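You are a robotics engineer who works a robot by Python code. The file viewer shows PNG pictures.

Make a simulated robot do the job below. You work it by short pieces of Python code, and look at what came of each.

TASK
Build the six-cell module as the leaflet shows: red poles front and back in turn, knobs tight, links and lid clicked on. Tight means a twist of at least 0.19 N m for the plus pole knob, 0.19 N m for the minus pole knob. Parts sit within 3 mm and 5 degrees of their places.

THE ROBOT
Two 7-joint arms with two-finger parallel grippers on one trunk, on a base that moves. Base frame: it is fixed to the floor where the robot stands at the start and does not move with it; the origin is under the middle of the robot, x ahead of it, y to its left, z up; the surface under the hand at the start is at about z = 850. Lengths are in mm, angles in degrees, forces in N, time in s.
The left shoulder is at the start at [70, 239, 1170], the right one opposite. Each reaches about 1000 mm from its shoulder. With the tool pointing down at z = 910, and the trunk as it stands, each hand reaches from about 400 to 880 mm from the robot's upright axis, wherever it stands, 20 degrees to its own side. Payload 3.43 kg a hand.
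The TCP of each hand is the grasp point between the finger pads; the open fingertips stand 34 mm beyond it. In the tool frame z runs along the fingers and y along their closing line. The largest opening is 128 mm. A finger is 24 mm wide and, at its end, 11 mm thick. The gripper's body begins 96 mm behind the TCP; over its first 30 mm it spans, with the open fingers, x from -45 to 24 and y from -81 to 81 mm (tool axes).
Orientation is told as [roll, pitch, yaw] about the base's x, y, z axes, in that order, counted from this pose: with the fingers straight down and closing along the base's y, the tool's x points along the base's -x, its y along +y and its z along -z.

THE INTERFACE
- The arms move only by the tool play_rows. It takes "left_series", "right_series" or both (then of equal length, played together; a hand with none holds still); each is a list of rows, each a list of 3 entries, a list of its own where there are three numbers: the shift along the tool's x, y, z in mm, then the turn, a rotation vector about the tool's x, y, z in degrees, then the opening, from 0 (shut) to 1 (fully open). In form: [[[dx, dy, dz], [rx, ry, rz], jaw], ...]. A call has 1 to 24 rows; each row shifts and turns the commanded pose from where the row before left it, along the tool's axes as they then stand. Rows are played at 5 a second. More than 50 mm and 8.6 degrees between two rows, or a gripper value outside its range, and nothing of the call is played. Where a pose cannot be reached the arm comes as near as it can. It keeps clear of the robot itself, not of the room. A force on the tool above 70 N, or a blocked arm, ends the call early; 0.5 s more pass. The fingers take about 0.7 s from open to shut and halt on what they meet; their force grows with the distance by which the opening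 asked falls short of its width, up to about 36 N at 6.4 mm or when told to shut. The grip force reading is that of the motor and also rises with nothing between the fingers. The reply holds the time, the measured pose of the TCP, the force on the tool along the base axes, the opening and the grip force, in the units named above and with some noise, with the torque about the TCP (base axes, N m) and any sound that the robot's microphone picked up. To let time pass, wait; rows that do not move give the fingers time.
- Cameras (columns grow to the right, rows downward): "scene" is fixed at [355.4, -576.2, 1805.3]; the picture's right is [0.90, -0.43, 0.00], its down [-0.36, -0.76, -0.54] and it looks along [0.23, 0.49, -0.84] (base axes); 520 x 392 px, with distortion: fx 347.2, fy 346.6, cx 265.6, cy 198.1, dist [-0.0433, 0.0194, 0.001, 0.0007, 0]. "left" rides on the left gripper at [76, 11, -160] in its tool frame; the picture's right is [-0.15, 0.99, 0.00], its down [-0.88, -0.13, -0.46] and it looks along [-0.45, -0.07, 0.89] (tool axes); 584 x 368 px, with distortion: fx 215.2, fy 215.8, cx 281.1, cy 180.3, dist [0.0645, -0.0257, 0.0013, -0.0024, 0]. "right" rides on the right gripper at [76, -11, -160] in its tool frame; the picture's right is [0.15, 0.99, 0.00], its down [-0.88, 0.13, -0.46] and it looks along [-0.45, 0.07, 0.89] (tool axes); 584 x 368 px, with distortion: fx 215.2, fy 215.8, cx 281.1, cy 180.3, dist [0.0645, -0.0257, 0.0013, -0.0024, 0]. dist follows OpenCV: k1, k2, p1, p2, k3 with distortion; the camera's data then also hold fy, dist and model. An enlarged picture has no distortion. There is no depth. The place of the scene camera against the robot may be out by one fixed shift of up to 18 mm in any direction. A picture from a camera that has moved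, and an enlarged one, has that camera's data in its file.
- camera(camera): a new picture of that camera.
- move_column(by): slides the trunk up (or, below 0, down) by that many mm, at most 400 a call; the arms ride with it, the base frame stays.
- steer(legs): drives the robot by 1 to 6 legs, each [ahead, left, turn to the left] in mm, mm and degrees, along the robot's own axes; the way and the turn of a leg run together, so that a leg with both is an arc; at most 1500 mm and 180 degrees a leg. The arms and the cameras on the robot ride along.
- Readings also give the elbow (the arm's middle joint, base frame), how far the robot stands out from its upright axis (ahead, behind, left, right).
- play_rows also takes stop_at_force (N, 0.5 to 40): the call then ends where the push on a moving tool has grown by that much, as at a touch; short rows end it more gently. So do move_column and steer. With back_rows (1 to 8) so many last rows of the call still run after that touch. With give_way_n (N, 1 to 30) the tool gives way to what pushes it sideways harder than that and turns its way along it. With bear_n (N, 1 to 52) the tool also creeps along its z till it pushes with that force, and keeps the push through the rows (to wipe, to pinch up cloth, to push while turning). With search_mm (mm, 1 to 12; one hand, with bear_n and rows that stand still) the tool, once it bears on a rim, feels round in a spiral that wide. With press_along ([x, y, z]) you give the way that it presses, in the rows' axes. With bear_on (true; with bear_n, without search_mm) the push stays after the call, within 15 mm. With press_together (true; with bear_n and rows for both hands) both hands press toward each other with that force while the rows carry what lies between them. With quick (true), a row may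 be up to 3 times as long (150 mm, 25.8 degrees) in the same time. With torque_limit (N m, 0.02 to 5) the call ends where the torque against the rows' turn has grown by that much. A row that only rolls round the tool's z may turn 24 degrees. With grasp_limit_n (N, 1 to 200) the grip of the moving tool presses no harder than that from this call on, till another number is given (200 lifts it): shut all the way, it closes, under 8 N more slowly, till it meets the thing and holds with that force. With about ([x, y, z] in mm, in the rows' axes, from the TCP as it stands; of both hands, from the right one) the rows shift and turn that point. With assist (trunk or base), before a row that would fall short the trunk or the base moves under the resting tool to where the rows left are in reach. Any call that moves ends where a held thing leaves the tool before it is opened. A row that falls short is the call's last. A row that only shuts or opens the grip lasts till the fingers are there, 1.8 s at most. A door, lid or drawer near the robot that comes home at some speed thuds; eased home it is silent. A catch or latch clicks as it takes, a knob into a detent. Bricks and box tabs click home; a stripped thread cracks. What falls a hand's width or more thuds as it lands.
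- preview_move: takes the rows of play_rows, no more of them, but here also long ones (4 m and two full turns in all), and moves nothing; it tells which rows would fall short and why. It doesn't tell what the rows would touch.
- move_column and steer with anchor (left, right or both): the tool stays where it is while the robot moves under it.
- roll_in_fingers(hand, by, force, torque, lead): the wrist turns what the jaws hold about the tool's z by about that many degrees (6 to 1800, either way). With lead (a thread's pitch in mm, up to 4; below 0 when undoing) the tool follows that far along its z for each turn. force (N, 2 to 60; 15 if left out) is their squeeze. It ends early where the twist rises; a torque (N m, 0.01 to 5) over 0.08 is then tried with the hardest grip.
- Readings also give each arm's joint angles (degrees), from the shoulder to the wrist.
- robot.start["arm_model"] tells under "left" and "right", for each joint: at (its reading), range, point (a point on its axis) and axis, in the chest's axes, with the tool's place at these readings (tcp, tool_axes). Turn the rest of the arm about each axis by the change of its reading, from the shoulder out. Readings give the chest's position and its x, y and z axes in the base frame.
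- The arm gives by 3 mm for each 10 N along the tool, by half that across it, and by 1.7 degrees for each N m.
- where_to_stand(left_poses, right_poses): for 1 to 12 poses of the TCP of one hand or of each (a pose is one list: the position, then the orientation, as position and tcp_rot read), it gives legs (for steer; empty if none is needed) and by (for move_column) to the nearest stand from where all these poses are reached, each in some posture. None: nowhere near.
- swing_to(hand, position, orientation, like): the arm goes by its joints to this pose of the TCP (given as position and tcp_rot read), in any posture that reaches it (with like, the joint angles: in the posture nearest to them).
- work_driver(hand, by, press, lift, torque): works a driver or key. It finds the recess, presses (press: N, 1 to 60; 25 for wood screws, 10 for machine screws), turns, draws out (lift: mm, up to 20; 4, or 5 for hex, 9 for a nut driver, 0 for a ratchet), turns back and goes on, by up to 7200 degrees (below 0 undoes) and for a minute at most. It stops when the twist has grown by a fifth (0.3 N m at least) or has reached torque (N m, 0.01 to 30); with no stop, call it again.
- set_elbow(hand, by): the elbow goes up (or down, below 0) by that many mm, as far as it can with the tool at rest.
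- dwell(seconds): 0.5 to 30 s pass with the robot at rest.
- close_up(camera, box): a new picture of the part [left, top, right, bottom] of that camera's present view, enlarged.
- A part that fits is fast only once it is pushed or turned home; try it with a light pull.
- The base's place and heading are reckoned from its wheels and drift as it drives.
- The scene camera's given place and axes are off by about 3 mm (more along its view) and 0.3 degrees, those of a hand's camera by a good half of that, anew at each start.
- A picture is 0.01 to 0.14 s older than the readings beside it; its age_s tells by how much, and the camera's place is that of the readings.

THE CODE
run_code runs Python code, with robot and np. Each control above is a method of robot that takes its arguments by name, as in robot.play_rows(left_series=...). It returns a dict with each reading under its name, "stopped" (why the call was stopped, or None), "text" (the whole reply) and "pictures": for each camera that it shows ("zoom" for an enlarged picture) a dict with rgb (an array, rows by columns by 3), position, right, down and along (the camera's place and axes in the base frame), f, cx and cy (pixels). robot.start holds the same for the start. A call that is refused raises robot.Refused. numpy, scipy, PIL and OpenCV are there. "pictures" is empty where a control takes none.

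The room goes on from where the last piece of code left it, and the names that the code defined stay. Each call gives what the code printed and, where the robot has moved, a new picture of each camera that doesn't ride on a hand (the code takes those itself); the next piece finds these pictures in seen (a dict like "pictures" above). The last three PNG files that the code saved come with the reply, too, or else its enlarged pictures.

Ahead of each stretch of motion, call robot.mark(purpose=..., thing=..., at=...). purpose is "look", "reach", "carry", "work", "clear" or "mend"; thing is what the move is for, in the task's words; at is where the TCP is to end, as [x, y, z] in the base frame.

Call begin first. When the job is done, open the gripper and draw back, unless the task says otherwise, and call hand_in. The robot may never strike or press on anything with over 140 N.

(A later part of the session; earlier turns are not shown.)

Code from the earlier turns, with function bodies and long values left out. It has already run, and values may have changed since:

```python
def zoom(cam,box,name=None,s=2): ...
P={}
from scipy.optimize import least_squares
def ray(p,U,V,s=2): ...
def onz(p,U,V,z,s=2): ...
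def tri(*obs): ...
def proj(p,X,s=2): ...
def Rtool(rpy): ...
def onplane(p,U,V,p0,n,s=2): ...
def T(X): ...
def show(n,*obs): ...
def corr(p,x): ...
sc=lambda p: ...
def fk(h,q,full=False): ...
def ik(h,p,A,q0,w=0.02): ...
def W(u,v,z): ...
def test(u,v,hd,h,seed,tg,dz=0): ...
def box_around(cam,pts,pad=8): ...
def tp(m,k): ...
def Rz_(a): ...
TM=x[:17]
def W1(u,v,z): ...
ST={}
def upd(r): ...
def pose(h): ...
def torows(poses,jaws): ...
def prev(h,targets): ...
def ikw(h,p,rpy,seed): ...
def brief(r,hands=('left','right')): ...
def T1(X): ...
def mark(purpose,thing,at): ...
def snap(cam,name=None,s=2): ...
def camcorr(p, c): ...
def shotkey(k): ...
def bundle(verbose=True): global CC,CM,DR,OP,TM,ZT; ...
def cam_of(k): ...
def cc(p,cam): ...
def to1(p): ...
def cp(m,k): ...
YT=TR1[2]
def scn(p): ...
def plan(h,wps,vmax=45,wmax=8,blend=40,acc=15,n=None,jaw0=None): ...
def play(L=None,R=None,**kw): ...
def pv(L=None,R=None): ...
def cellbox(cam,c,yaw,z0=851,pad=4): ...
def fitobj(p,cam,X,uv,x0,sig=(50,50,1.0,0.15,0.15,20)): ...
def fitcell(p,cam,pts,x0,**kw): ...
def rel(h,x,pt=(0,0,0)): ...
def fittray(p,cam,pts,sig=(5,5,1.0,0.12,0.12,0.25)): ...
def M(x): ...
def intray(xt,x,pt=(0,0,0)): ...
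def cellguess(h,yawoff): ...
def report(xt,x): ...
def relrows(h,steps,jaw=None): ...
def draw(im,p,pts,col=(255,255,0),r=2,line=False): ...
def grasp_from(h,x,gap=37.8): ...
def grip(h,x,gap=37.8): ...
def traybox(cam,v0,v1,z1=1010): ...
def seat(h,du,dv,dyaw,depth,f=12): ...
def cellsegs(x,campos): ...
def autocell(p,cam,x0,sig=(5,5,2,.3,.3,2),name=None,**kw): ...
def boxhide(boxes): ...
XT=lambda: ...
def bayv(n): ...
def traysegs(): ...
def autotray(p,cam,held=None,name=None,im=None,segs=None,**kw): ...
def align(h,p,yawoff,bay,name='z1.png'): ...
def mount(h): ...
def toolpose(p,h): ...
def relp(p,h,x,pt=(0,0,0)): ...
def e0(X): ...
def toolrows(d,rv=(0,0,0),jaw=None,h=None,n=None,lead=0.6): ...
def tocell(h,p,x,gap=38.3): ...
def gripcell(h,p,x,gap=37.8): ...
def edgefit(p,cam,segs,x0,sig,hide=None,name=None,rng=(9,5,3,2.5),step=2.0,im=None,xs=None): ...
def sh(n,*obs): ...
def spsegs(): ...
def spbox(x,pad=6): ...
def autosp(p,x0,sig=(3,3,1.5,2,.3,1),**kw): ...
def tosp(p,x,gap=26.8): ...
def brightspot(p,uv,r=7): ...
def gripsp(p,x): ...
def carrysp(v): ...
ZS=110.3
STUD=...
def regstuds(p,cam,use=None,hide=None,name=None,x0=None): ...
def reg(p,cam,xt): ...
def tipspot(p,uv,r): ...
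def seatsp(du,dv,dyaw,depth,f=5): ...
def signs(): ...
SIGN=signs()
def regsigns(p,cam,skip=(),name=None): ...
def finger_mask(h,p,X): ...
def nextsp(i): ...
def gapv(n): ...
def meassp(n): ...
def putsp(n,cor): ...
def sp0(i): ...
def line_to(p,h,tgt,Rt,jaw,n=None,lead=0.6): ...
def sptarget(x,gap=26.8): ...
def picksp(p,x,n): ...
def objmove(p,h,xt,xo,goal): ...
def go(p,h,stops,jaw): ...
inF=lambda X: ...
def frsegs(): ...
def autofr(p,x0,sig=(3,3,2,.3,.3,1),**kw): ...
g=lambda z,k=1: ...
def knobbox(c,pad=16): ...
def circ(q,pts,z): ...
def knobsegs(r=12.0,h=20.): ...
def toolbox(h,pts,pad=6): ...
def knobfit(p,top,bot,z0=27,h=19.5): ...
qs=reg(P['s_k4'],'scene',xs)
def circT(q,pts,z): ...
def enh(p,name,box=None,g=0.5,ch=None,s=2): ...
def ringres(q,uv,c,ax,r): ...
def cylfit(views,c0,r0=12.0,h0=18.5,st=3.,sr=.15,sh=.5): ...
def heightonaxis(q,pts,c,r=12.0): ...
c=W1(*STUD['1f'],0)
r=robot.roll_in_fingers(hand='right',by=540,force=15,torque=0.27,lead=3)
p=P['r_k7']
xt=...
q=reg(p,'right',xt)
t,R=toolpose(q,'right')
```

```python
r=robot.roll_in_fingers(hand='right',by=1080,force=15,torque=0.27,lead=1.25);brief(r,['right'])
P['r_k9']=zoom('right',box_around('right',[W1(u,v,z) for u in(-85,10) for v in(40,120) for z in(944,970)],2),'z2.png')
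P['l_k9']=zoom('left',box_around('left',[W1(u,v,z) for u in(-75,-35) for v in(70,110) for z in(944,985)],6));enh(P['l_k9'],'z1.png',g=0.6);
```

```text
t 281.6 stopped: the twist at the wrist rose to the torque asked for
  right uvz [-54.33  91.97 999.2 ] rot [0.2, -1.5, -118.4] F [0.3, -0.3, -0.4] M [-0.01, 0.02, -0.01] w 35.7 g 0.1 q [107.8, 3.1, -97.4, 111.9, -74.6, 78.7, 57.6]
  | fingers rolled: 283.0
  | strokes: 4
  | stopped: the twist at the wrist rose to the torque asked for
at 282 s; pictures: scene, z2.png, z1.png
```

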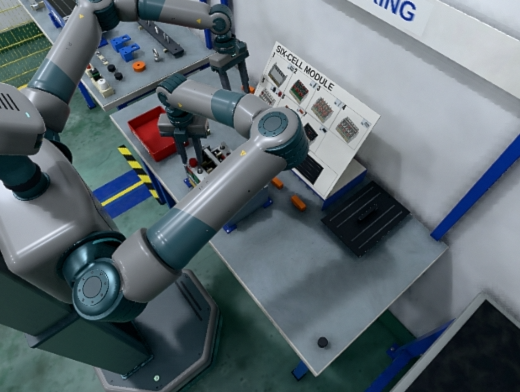

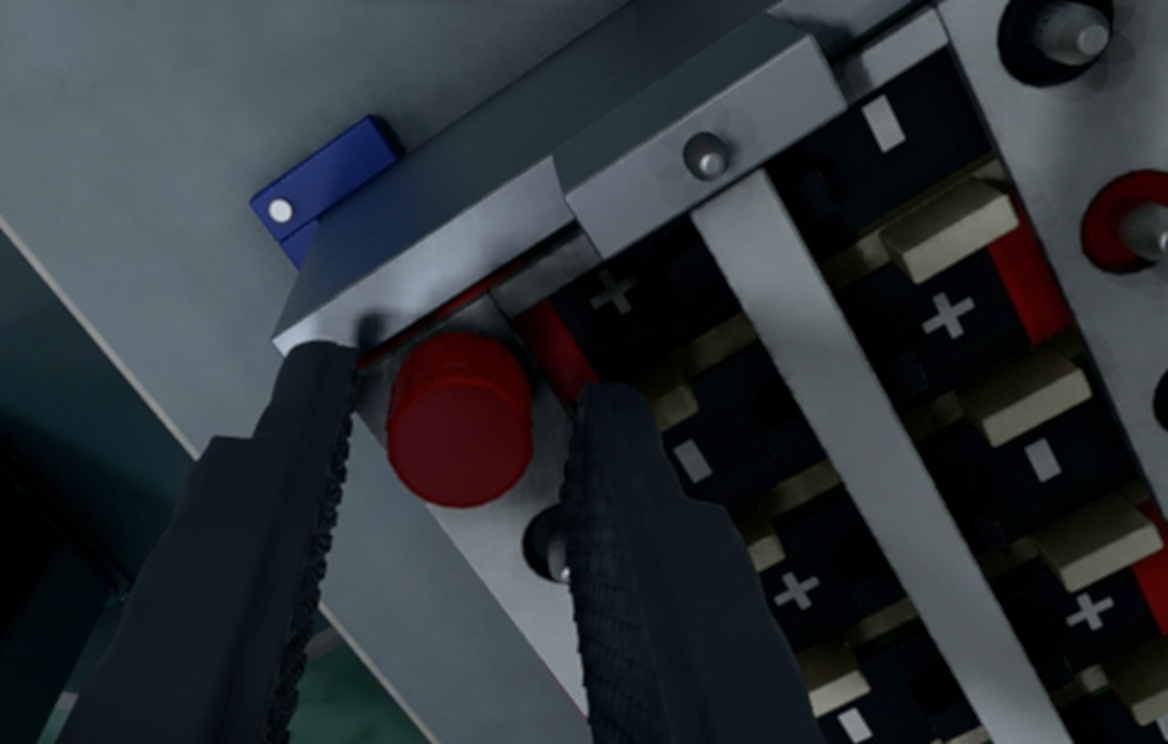

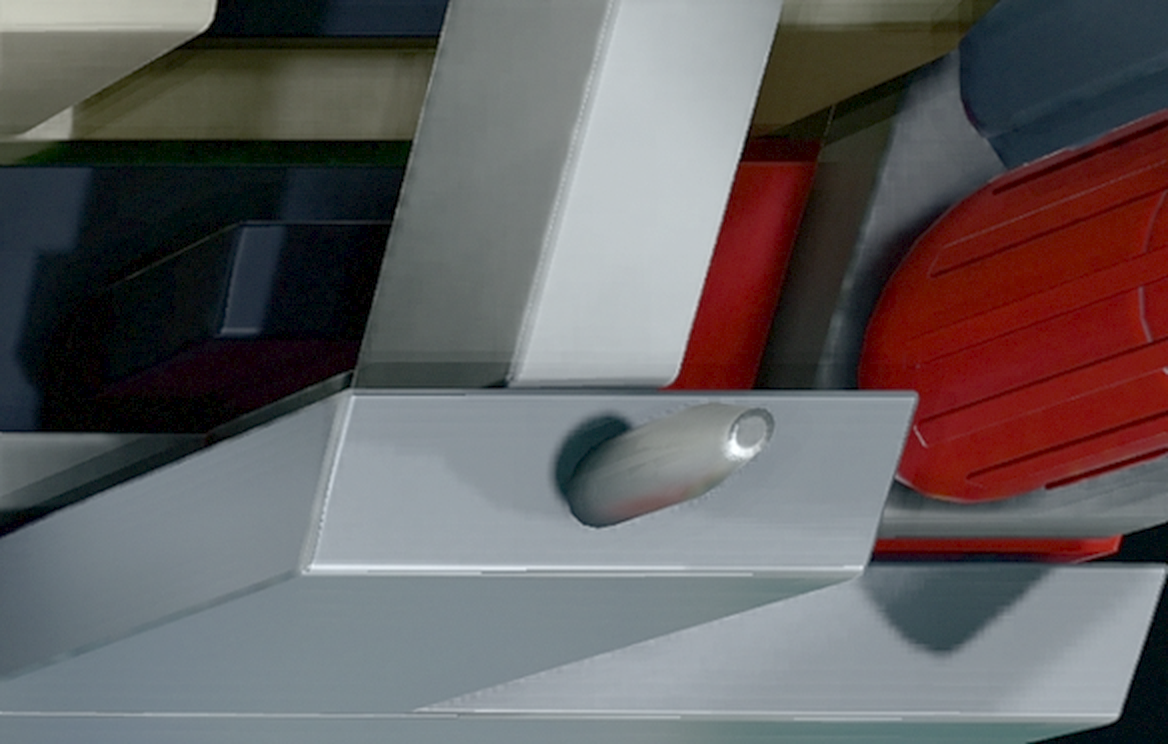

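```python
p,R=pose('right');oK=[0,0,YT-8]
Rr,Q=plan('right',[(p+[0,0,52],[0,0,-118.4],36),(W1(-66,-170,1048),[0,0,-66],38),(W1(-86,-528,985),[0,0,1],38),(W1(-86.7,-539.6,942),oK,38)],blend=[22,60,25],acc=14)
print(np.array([np.r_[T1(q[:3]),q[5]] for q in Q]).round().tolist());pv(R=Rr)
mark('reach','minus pole knob',W1(-86.7,-539.6,895));play(R=Rr)
P['r_b1']=zoom('right',knobbox(W1(-86.7,-539.6,868)));enh(P['r_b1'],'z1.png',g=0.5)
P['s_b1']=sc(zoom('scene',box_around('scene',[W1(u,v,z) for u in(-80,-30) for v in(50,120) for z in(940,1000)],2),'z2.png'))
```

```text
[[-54.0, 92.0, 999.0, -118.0], [-54.0, 92.0, 1013.0, -118.0], [-54.0, 90.0, 1041.0, -118.0], [-56.0, 55.0, 1051.0, -111.0], [-58.0, 15.0, 1050.0, -103.0], [-60.0, -25.0, 1050.0, -95.0], [-61.0, -65.0, 1049.0, -87.0], [-63.0, -105.0, 1049.0, -79.0], [-65.0, -146.0, 1047.0, -71.0], [-67.0, -187.0, 1044.0, -63.0], [-69.0, -229.0, 1038.0, -55.0], [-72.0, -272.0, 1030.0, -47.0], [-74.0, -314.0, 1023.0, -39.0], [-76.0, -357.0, 1015.0, -31.0], [-79.0, -400.0, 1008.0, -23.0], [-81.0, -443.0, 1000.0, -15.0], [-84.0, -485.0, 992.0, -7.0], [-86.0, -523.0, 980.0, 0.0], [-86.0, -536.0, 956.0, 4.0], [-87.0, -540.0, 942.0, 5.0]]
right 19 rows: every row is in reach
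t 286.7 stopped: None
  right uvz [ -88.4  -539.91  938.8 ] rot [0.4, -0.2, 5.3] F [-1.0, -0.2, 0.0] M [-0.01, 0.0, -0.02] w 37.4 g 0.1 q [88.2, 93.8, -88.0, 122.0, -89.7, 89.7, -143.8]
  | right joints allow a turn about the tool's z of: [310.0, -20.0]
at 287 s; pictures: scene, z1.png, z2.png
```

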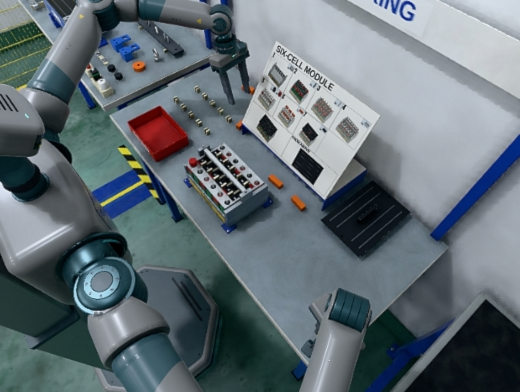

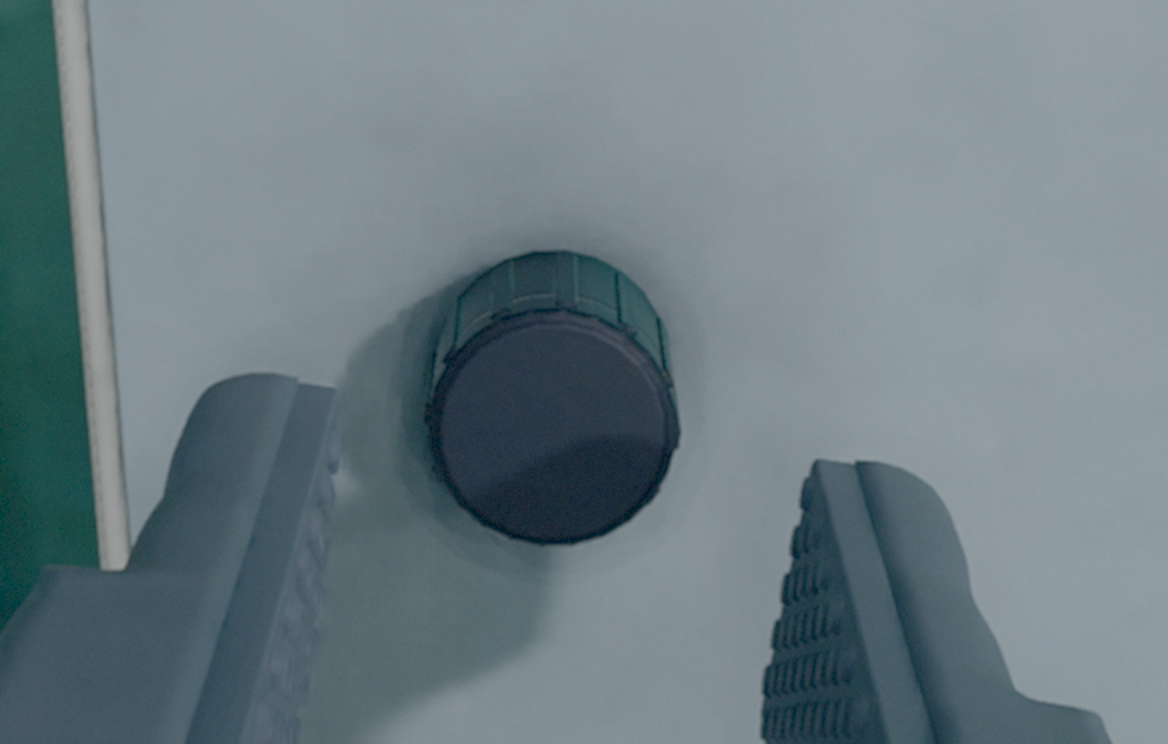

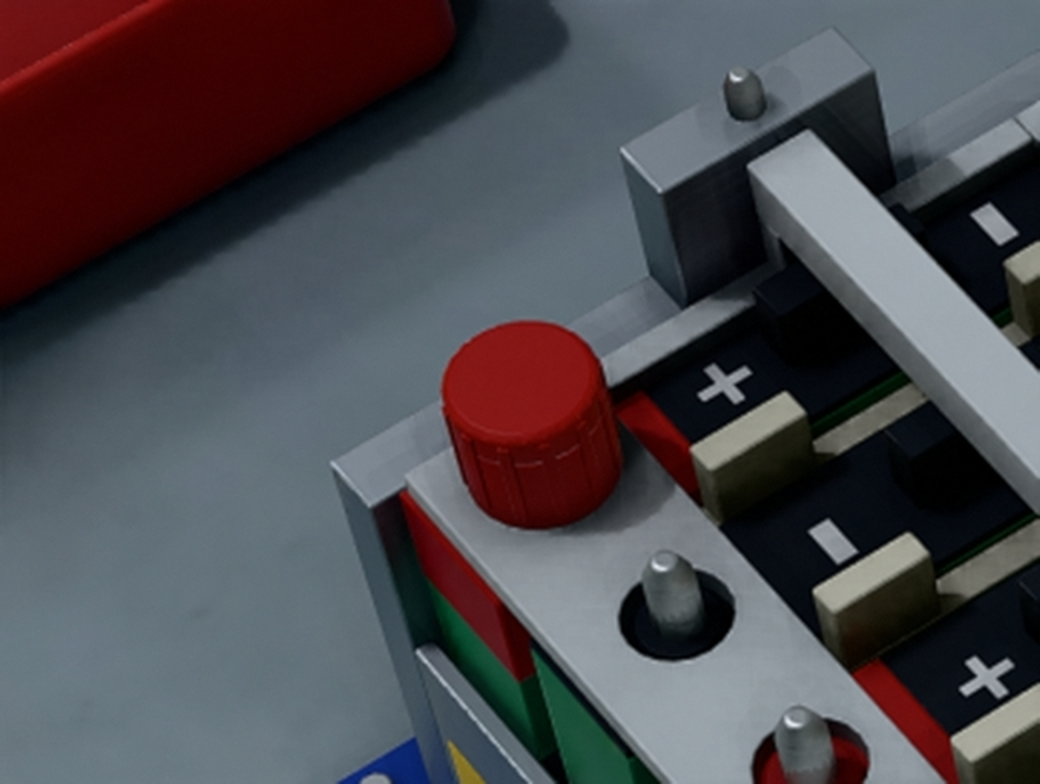

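```python
top=[(430,430),(440,375),(480,330),(555,310),(620,326),(665,372),(677,425),(663,480),(622,524),(556,545),(490,527),(447,485)];bot=[(470,287),(510,260),(555,251),(605,262),(645,295)]
t,R=toolpose(P['r_b1'],'right');k=knobfit(P['r_b1'],top,bot,z0=t[2]-868.3,h=19.9);print(k,t[2]-868.3)
d=k-[0.5,0.15,25.5];mark('reach','minus pole knob',t+R@d)
play(R=toolrows(d,(0,0,0),34,n=6))
P['r_b2']=zoom('right',toolbox('right',[(a,b,z) for a in(-14,14) for b in(-22,22) for z in(24,48)]));enh(P['r_b2'],'z1.png',g=0.5);
```

```text
res 0.3379697407402986
[-1.56  0.08 72.86] 69.58174825702054
t 288.3 stopped: None
  right uvz [ -85.8  -540.22  893.2 ] rot [0.4, -0.2, 5.3] F [0.3, -0.2, 0.6] M [-0.03, 0.01, 0.0] w 34.6 g 0.0 q [83.5, 93.0, -91.3, 121.2, -93.6, 82.7, -143.6]
  | right joints allow a turn about the tool's z of: [310.0, -20.0]
at 288 s; pictures: scene, z1.png
```

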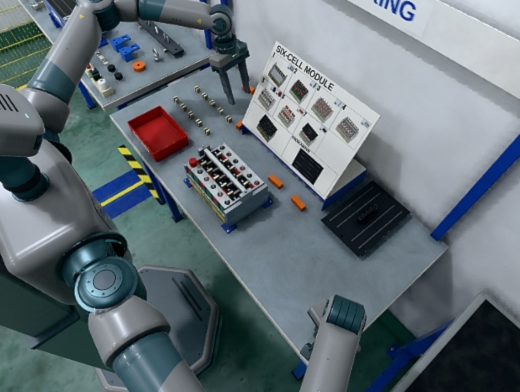

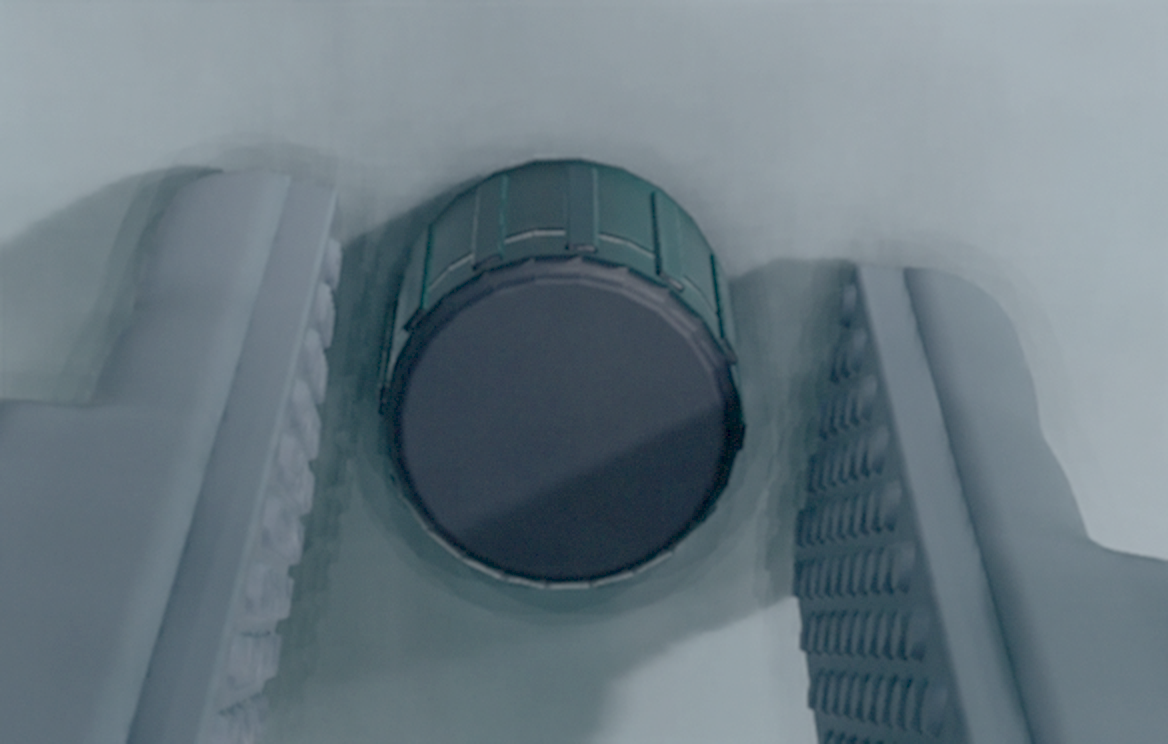

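```python
top=[(385,425),(399,352),(450,292),(550,257),(630,267),(705,320),(742,405),(731,480),(680,546),(562,587),(470,560),(408,500)];bot=[(455,197),(500,172),(560,159),(630,173),(690,218)]
kb=knobfit(P['r_b2'],top,bot,z0=25.5,h=19.9);print(kb)
mark('reach','minus pole knob',pose('right')[0])
play(R=[[[float(kb[0]-.5),float(kb[1]-.1),0],[0,0,0],30/128],[[0,0,0],[0,0,0],0]],grasp_limit_n=200)
p,R=pose('right');oK2=[0,0,YT+82]
Rr,Q=plan('right',[(p+[-8,45,140],[0,0,14],0),(W1(*STUD['6f'],1038),oK2,0),(W1(*STUD['6f'],1016),oK2,0)],vmax=44,acc=12,blend=[80,20])
print(np.array([np.r_[T1(q[:3]),q[5]] for q in Q]).round().tolist());pv(R=Rr)
mark('carry','minus pole knob',W1(*STUD['6f'],1000));play(R=Rr)
P['r_b3']=zoom('right',box_around('right',[W1(u,v,z) for u in(-85,75) for v in(-125,10) for z in(944,990)],2));enh(P['r_b3'],'z1.png',g=0.6)
P['r_b4']=zoom('right',toolbox('right',[(a,b,z) for a in(-14,14) for b in(-22,22) for z in(24,48)]));enh(P['r_b4'],'z2.png',g=0.5)
P['s_b4']=sc(zoom('scene',box_around('scene',[W1(u,v,z) for u in(-80,-30) for v in(-50,-120) for z in(940,1000)],2)));enh(P['s_b4'],'z3.png',g=0.6);
```

```text
res 0.24507676842869763
[ 1.22 -0.44 24.6 ]
t 289.4 stopped: None
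  right uvz [ -86.75 -539.48  892.5 ] rot [0.3, -0.4, 5.2] F [-0.6, 0.5, 0.4] M [0.02, -0.02, -0.01] w 22.9 g 35.9 q [83.4, 93.3, -91.4, 121.6, -94.0, 82.4, -143.5]
  | right joints allow a turn about the tool's z of: [310.0, -20.0]
[[-87.0, -539.0, 892.0, 5.0], [-87.0, -536.0, 903.0, 6.0], [-86.0, -529.0, 924.0, 7.0], [-86.0, -519.0, 956.0, 9.0], [-84.0, -501.0, 993.0, 13.0], [-82.0, -471.0, 1020.0, 19.0], [-80.0, -434.0, 1032.0, 26.0], [-77.0, -397.0, 1034.0, 34.0], [-74.0, -360.0, 1034.0, 41.0], [-72.0, -323.0, 1035.0, 48.0], [-69.0, -286.0, 1035.0, 56.0], [-66.0, -249.0, 1036.0, 63.0], [-64.0, -212.0, 1036.0, 71.0], [-61.0, -175.0, 1037.0, 78.0], [-58.0, -138.0, 1037.0, 86.0], [-56.0, -108.0, 1038.0, 92.0], [-55.0, -91.0, 1027.0, 95.0], [-55.0, -90.0, 1016.0, 95.0]]
right 17 rows: every row is in reach
t 294.3 stopped: None
  right uvz [ -56.66  -91.03 1015.3 ] rot [0.1, -0.1, 95.7] F [-0.1, 0.1, -0.4] M [0.02, 0.02, 0.05] w 22.9 g 36.2 q [93.6, 29.5, -79.5, 131.3, -79.6, 97.0, -159.8]
  | right joints allow a turn about the tool's z of: [340.0, -10.0]
at 294 s; pictures: scene, z1.png, z2.png, z3.png
```

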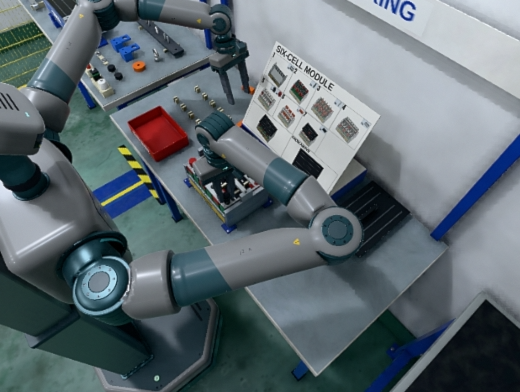

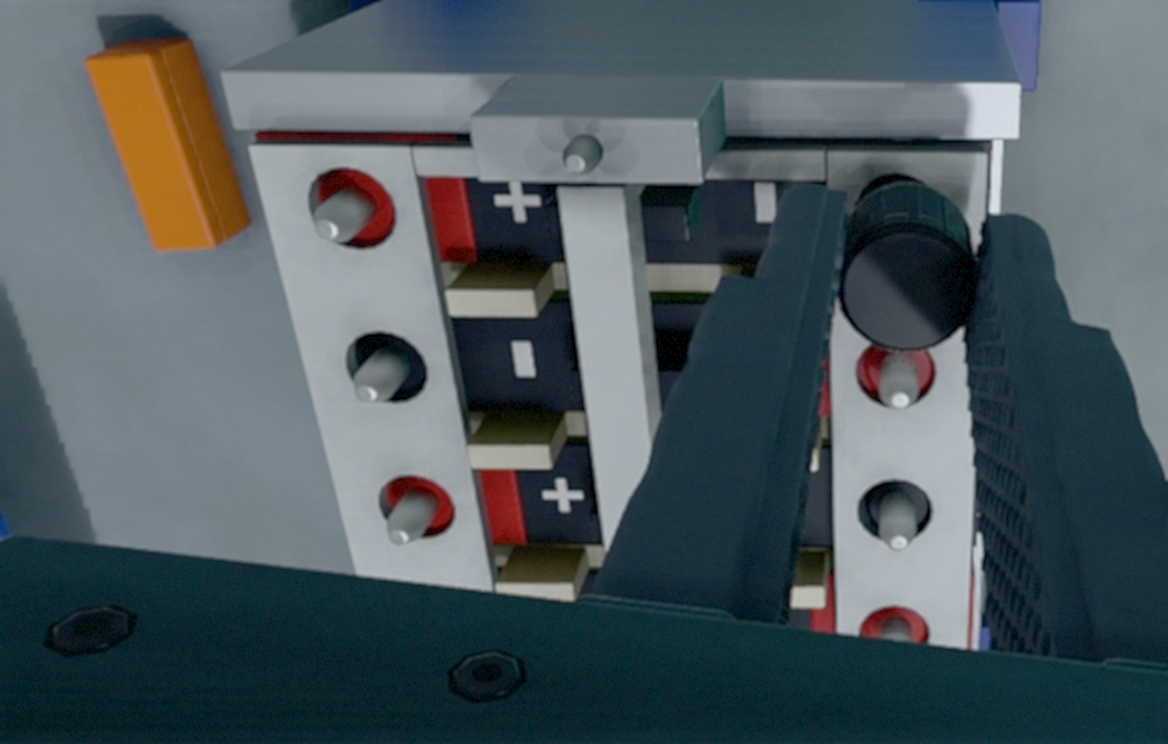

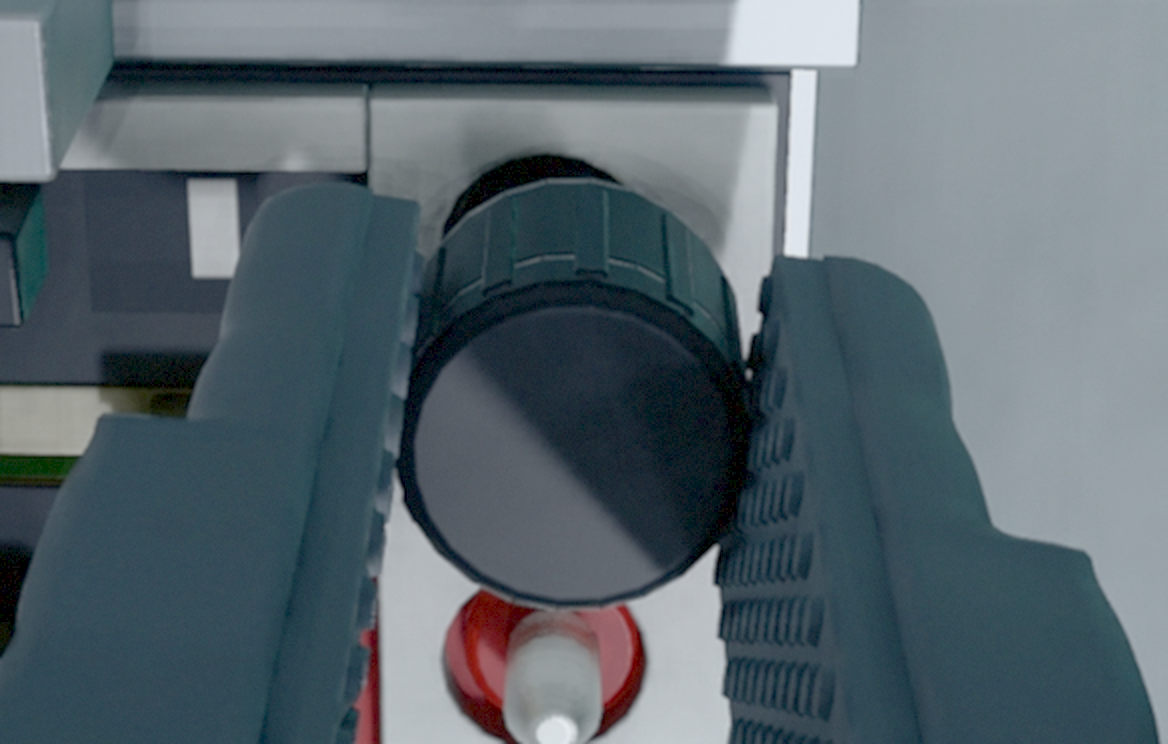

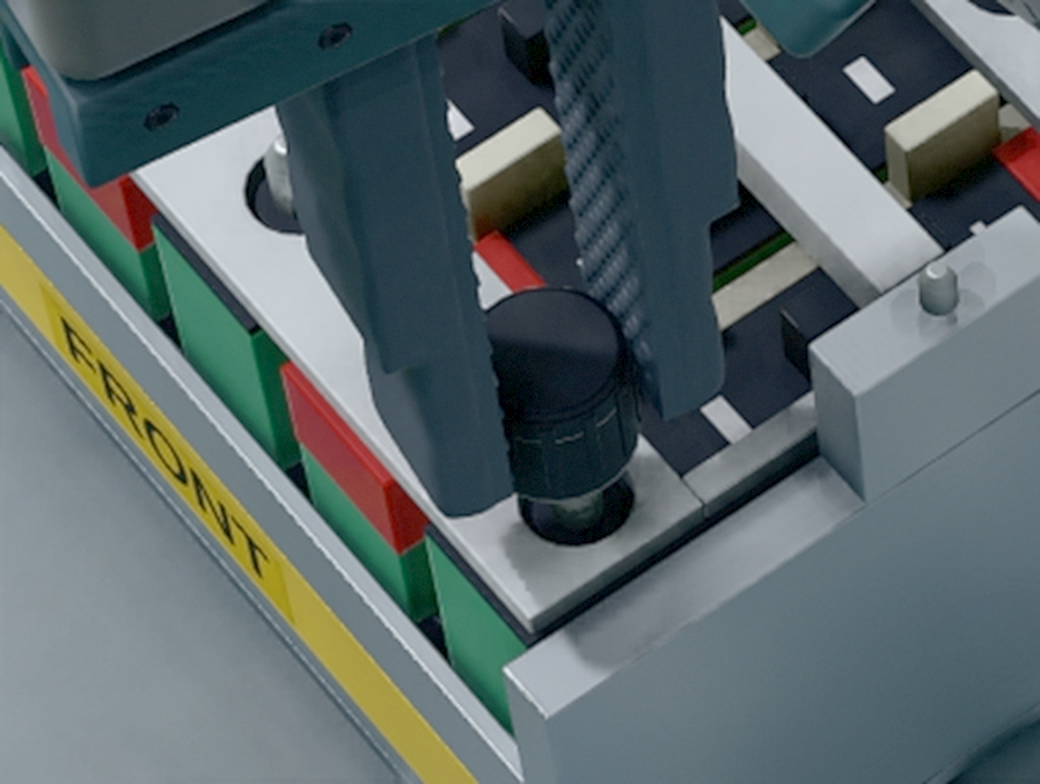

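```python
p=P['r_b3']
Xs=[SIGN[n] for n in['6+','5-','4+']]+[(*STUD[n],ZS) for n in['6b','5b','4b','5f','4f']]+[tp(TM,n) for n in['p R','w R f o','w R f i','w R b o','w R b i','b R f o','b R f i','b R b o','b R b i']]
uv=[(517,201),(523,358),(563,495),(327,229),(366,396),(400,537),(901,399),(898,542),(575,162),(1018,85),(1017,137),(221,71),(235,129),(698,120),(702,184),(472,114),(482,180)]
xt=fitobj(p,'right',Xs,uv,XT(),(5,5,2,.2,.2,.5));print(T1(xt[:3]),xt[3:])
q=reg(P['r_b4'],'right',xt);t,R=toolpose(q,'right');print('tool',T1(t))
top=[(399,445),(414,370),(465,312),(565,281),(645,292),(718,345),(750,425),(738,505),(690,568),(570,607),(480,582),(420,520)];bot=[(460,220),(510,190),(575,178),(640,194),(700,238)]
print(circT(q,top,t[2]-24.8));c_=circT(q,top,t[2]-24.8)[0]
kk=knobfit(P['r_b4'],top,bot,z0=24.8,h=19.9);print(kk,T1(t+R@kk))
# frame hole 6 as seen here
print(circT(q,[(446,225),(470,185),(510,162),(550,155),(590,163),(615,180)],948.5))
```

```text
fit rms 1.7 max 3.7 [  1.98  -0.72 849.44] [-0.5  -0.38 13.24]
tool [ -56.73  -93.05 1015.78]
(array([-56.51, -91.82, 990.98]), np.float64(11.916441983152035), np.float64(0.12687960202715765))
res 0.3803254379229824
[-0.12  0.49 24.4 ] [-57.33 -92.62 991.38]
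(array([-54.38, -89.98, 948.5 ]), np.float64(8.432341342185364), np.float64(0.07840796611524858))
at 294 s; pictures: none, as the robot has not moved
```

```python
z0=ST['right_position'][2];mark('carry','minus pole knob',W1(*STUD['6f'],999))
play(R=relrows('right',[(1.3,1.5,-1),(0.6,0.8,-2)]+[(0,0,-2.5)]*4+[(0,0,-1.2)]*10),stop_at_force=4);print(z0-ST['right_position'][2])
P['s_b5']=sc(zoom('scene',box_around('scene',[W1(u,v,z) for u in(-80,-30) for v in(-50,-120) for z in(940,1000)],2)));enh(P['s_b5'],'z1.png',g=0.6)
P['r_b5']=zoom('right',toolbox('right',[(a,b,z) for a in(-14,14) for b in(-22,22) for z in(24,48)]));enh(P['r_b5'],'z2.png',g=0.5);
```

```text
t 297.4 stopped: stopped in row 13 (right hand): the force on the tool changed by as much as was asked; the commanded pose now lies on the row's line, as far along as the tool got
  right uvz [-55.61 -89.23 995.9 ] rot [0.4, 0.0, 95.7] F [-3.7, -1.5, -1.2] M [-0.08, 0.11, -0.01] w 22.9 g 36.2 q [91.6, 29.3, -80.7, 131.2, -82.1, 96.6, -159.9]
  | right joints allow a turn about the tool's z of: [360.0, -10.0]
  | stopped in row 13 (right hand): the force on the tool changed by as much as was asked; the commanded pose now lies on the row's line, as far along as the tool got
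19.399999999999977
at 297 s; pictures: scene, z1.png, z2.png
```

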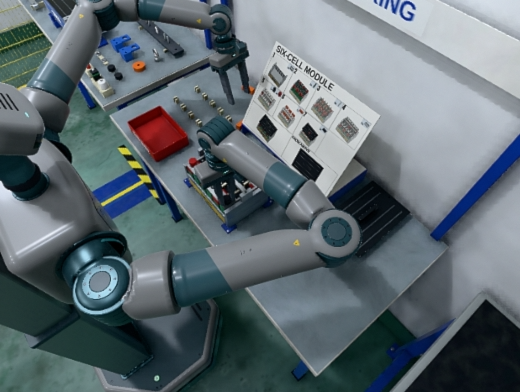

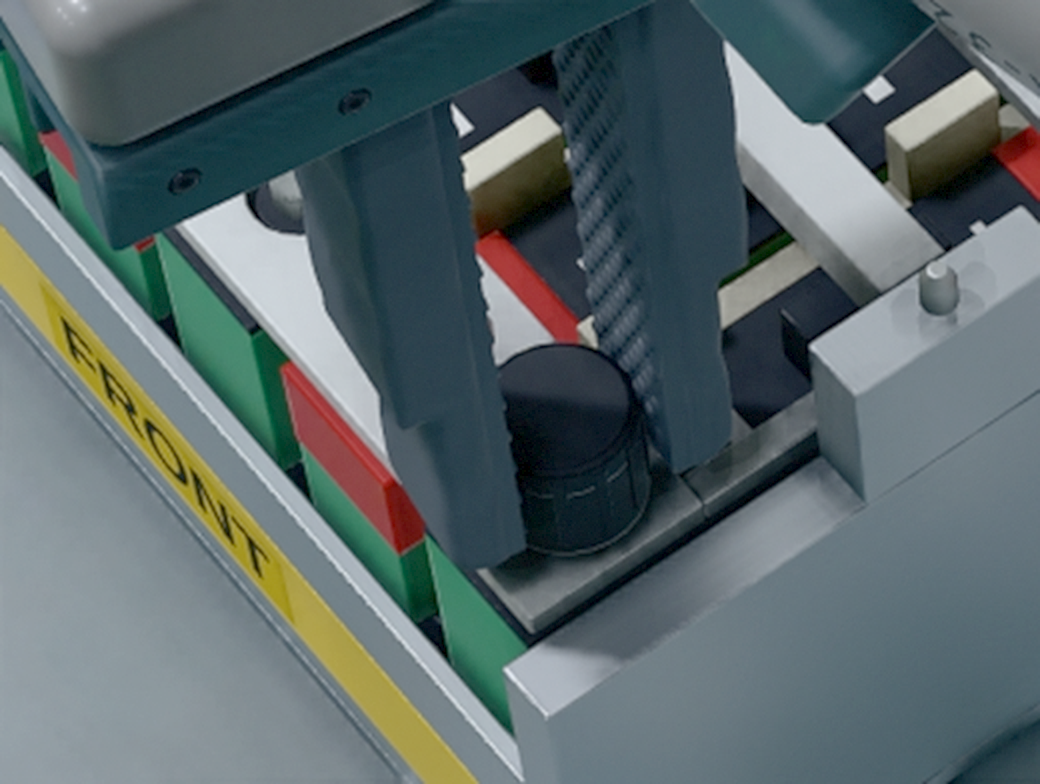

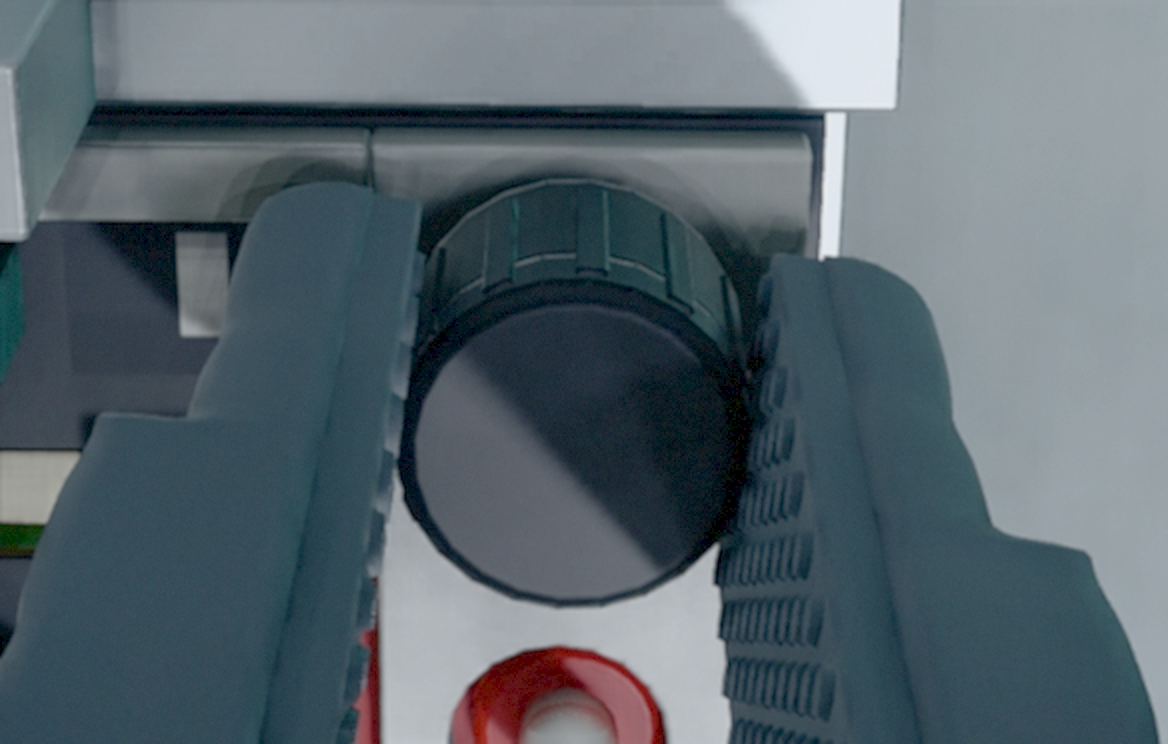

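```python
z0=ST['right_position'][2];mark('work','minus pole knob',W1(*STUD['6f'],995))
play(R=relrows('right',[(-0.5,-0.1,0)]))
rows=[[[0,0,0],[0,0,a],0] for a in [10]+[22]*13+[10]]
r=play(R=rows,bear_n=3,torque_limit=0.12,grasp_limit_n=14);print(z0-ST['right_position'][2])
P['r_b6']=zoom('right',box_around('right',[W1(u,v,z) for u in(-85,10) for v in(-20,-120) for z in(944,970)],2));enh(P['r_b6'],'z1.png',g=0.6);
```

```text
t 297.7 stopped: None
  right uvz [-55.61 -89.23 995.9 ] rot [0.4, 0.0, 95.7] F [-2.5, -1.6, -1.0] M [-0.08, 0.11, 0.0] w 22.9 g 36.0 q [91.6, 29.3, -80.7, 131.2, -82.1, 96.6, -160.0]
  | right joints allow a turn about the tool's z of: [360.0, -10.0]
t 302.4 stopped: None
  right uvz [-54.6  -88.85 996.2 ] rot [0.2, -0.2, 149.7] F [-3.6, -2.9, 1.5] M [-0.04, 0.0, 0.01] w 23.3 g 15.8 q [99.7, 29.8, -90.3, 131.3, -80.6, 87.9, 144.9]
  | right joints allow a turn about the tool's z of: [30.0, -320.0]
-0.3000000000000682
at 302 s; pictures: scene, z1.png
```

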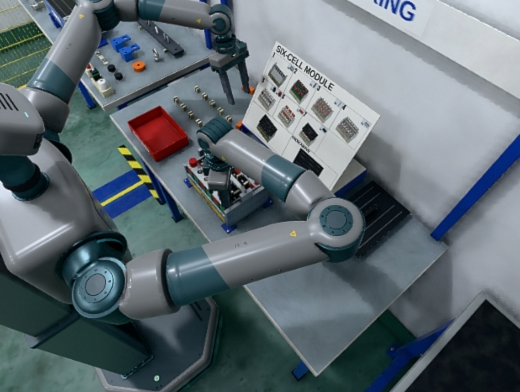

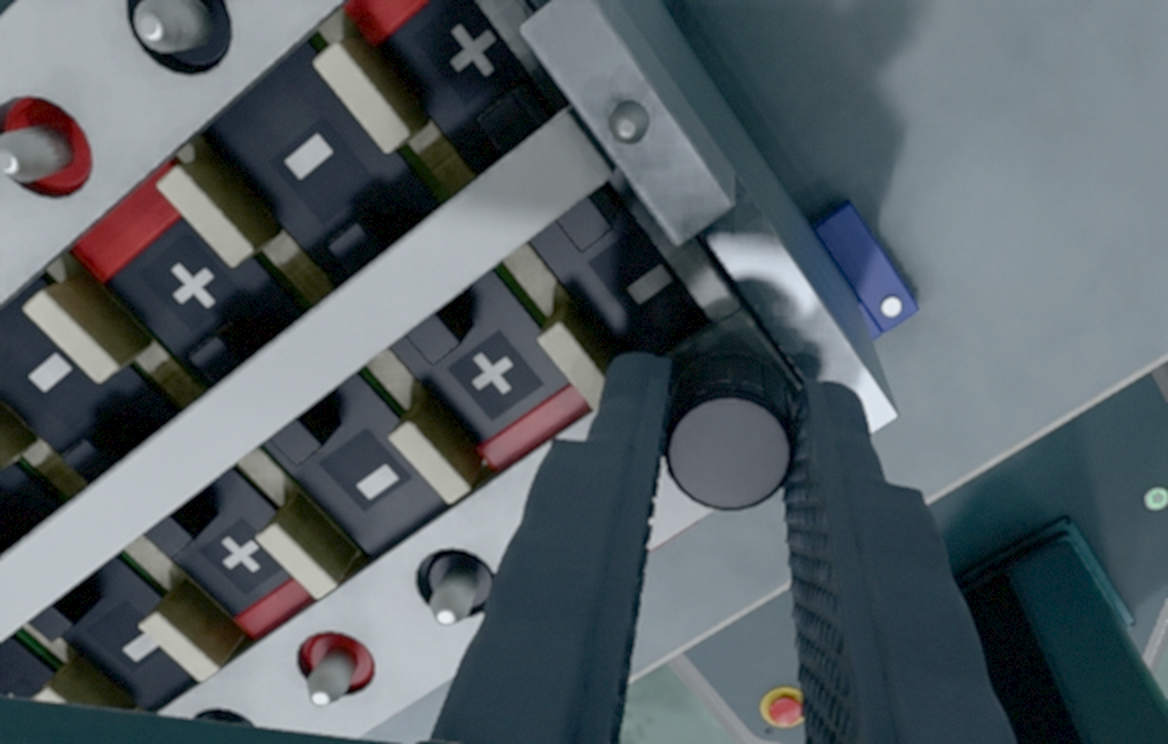

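```python
def stroke(shift=(0,0,0),N=306):
    p,R=pose('right');d=[float(a) for a in R.T@np.array(shift,float)]
    prof=[12]+[(N-24)/12]*12+[12]
    play(R=[[[0,0,0],[0,0,0],31.5/128]]+[[d if i==0 else [0,0,0],[0,0,-8 if i==0 else -a],31.5/128] for i,a in enumerate(prof)]+[[[0,0,0],[0,0,0],0]],grasp_limit_n=10)
    return play(R=[[[0,0,0],[0,0,a],0] for a in [8]+prof[1:]],torque_limit=0.11,grasp_limit_n=10)
mark('work','minus pole knob',W1(*STUD['6f'],996))
r=stroke((-0.5,-0.4,1.0))
P['r_b7']=zoom('right',box_around('right',[W1(u,v,z) for u in(-85,10) for v in(-20,-120) for z in(944,970)],2));enh(P['r_b7'],'z1.png',g=0.6);
```

```text
t 306.7 stopped: None
  right uvz [-54.27 -87.49 994.9 ] rot [0.2, 0.1, 91.9] F [-1.2, 0.4, 2.2] M [0.01, 0.03, 0.0] w 23.3 g 9.2 q [90.0, 29.0, -79.2, 131.4, -82.8, 98.1, -155.7]
  | right joints allow a turn about the tool's z of: [330.0, -10.0]
t 310.1 stopped: None
  right uvz [-55.81 -88.36 993.4 ] rot [0.3, -0.4, 149.5] F [-2.3, -0.6, 0.4] M [0.08, 0.03, 0.04] w 23.3 g 9.3 q [103.4, 29.6, -94.7, 131.3, -79.6, 83.7, 144.4]
  | right joints allow a turn about the tool's z of: [30.0, -320.0]
at 310 s; pictures: scene, z1.png
```

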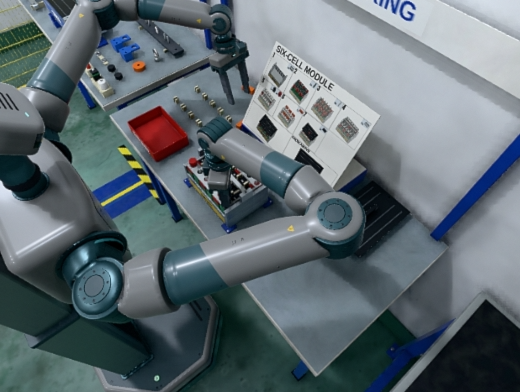

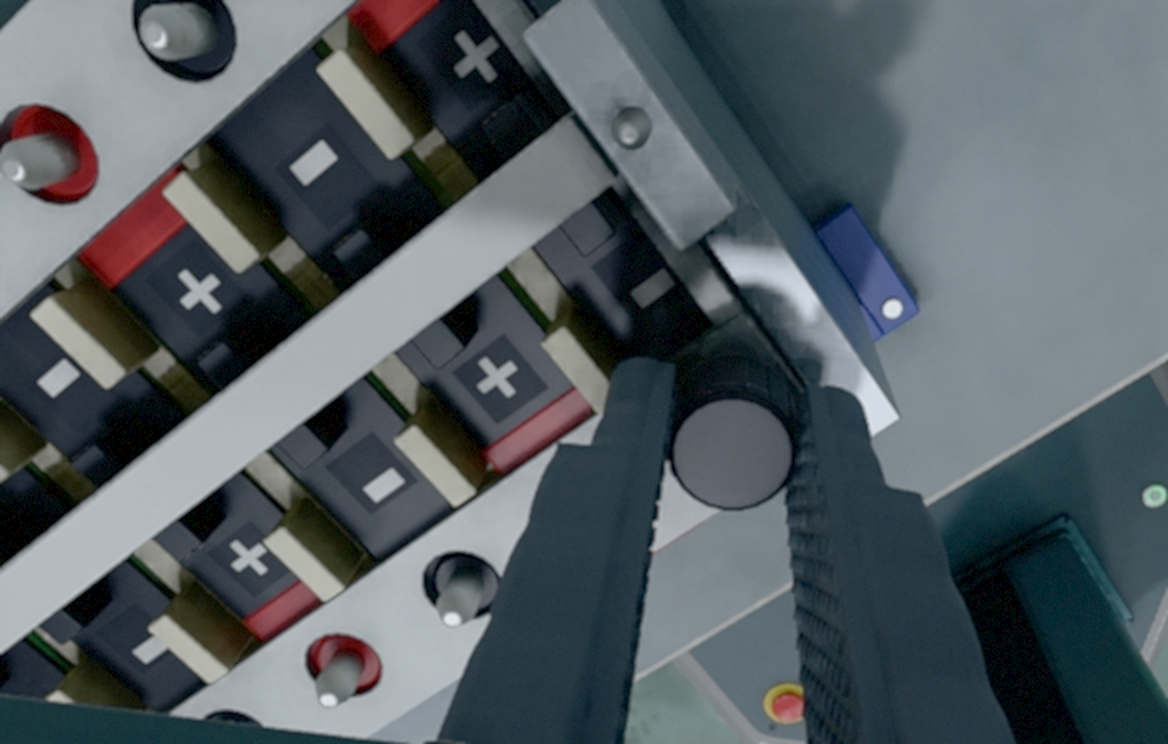

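```python
r=stroke((-0.3,-0.1,0.3))
if not r['stopped']:
    play(R=[[[0,0,0],[0,0,0],31.5/128]]+[[[0,0,0],[0,0,-a],31.5/128] for a in [10]+[23]*7+[10]],grasp_limit_n=200)
r=robot.roll_in_fingers(hand='right',by=720,force=15,torque=0.27,lead=1.25);brief(r,['right'])
P['r_b8']=zoom('right',box_around('right',[W1(u,v,z) for u in(-85,10) for v in(-20,-120) for z in(944,970)],2));enh(P['r_b8'],'z1.png',g=0.6);
```

```text
t 314.7 stopped: None
  right uvz [-55.24 -87.67 996.2 ] rot [0.3, 0.1, 91.7] F [0.7, -0.8, -0.1] M [0.06, -0.06, -0.04] w 23.2 g 10.0 q [90.3, 28.9, -78.5, 131.3, -81.9, 98.6, -155.6]
  | right joints allow a turn about the tool's z of: [330.0, -10.0]
t 318.6 stopped: None
  right uvz [-54.76 -89.12 995.  ] rot [-0.2, -0.4, 149.6] F [2.9, -1.6, -1.2] M [0.01, -0.04, 0.01] w 23.2 g 8.5 q [104.8, 29.8, -95.4, 131.7, -79.3, 82.8, 144.3]
  | right joints allow a turn about the tool's z of: [30.0, -320.0]
t 322.6 stopped: None
  right uvz [-57.94 -89.08 995.  ] rot [-0.3, 0.0, -29.4] F [0.0, 1.0, -0.6] M [0.0, 0.02, -0.03] w 31.2 g 0.0 q [95.3, 29.5, -84.2, 131.5, -81.0, 93.3, -34.9]
  | right joints allow a turn about the tool's z of: [210.0, -130.0]
t 336.6 stopped: the twist at the wrist rose to the torque asked for
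  right uvz [-56.34 -89.26 995.8 ] rot [0.2, -0.5, 165.2] F [-0.4, -0.1, -0.2] M [0.0, -0.04, -0.02] w 36.7 g 0.0 q [99.7, 29.9, -89.3, 131.3, -79.9, 88.4, 129.3]
  | fingers rolled: 150.0
  | strokes: 3
  | stopped: the twist at the wrist rose to the torque asked for
at 337 s; pictures: scene, z1.png
```

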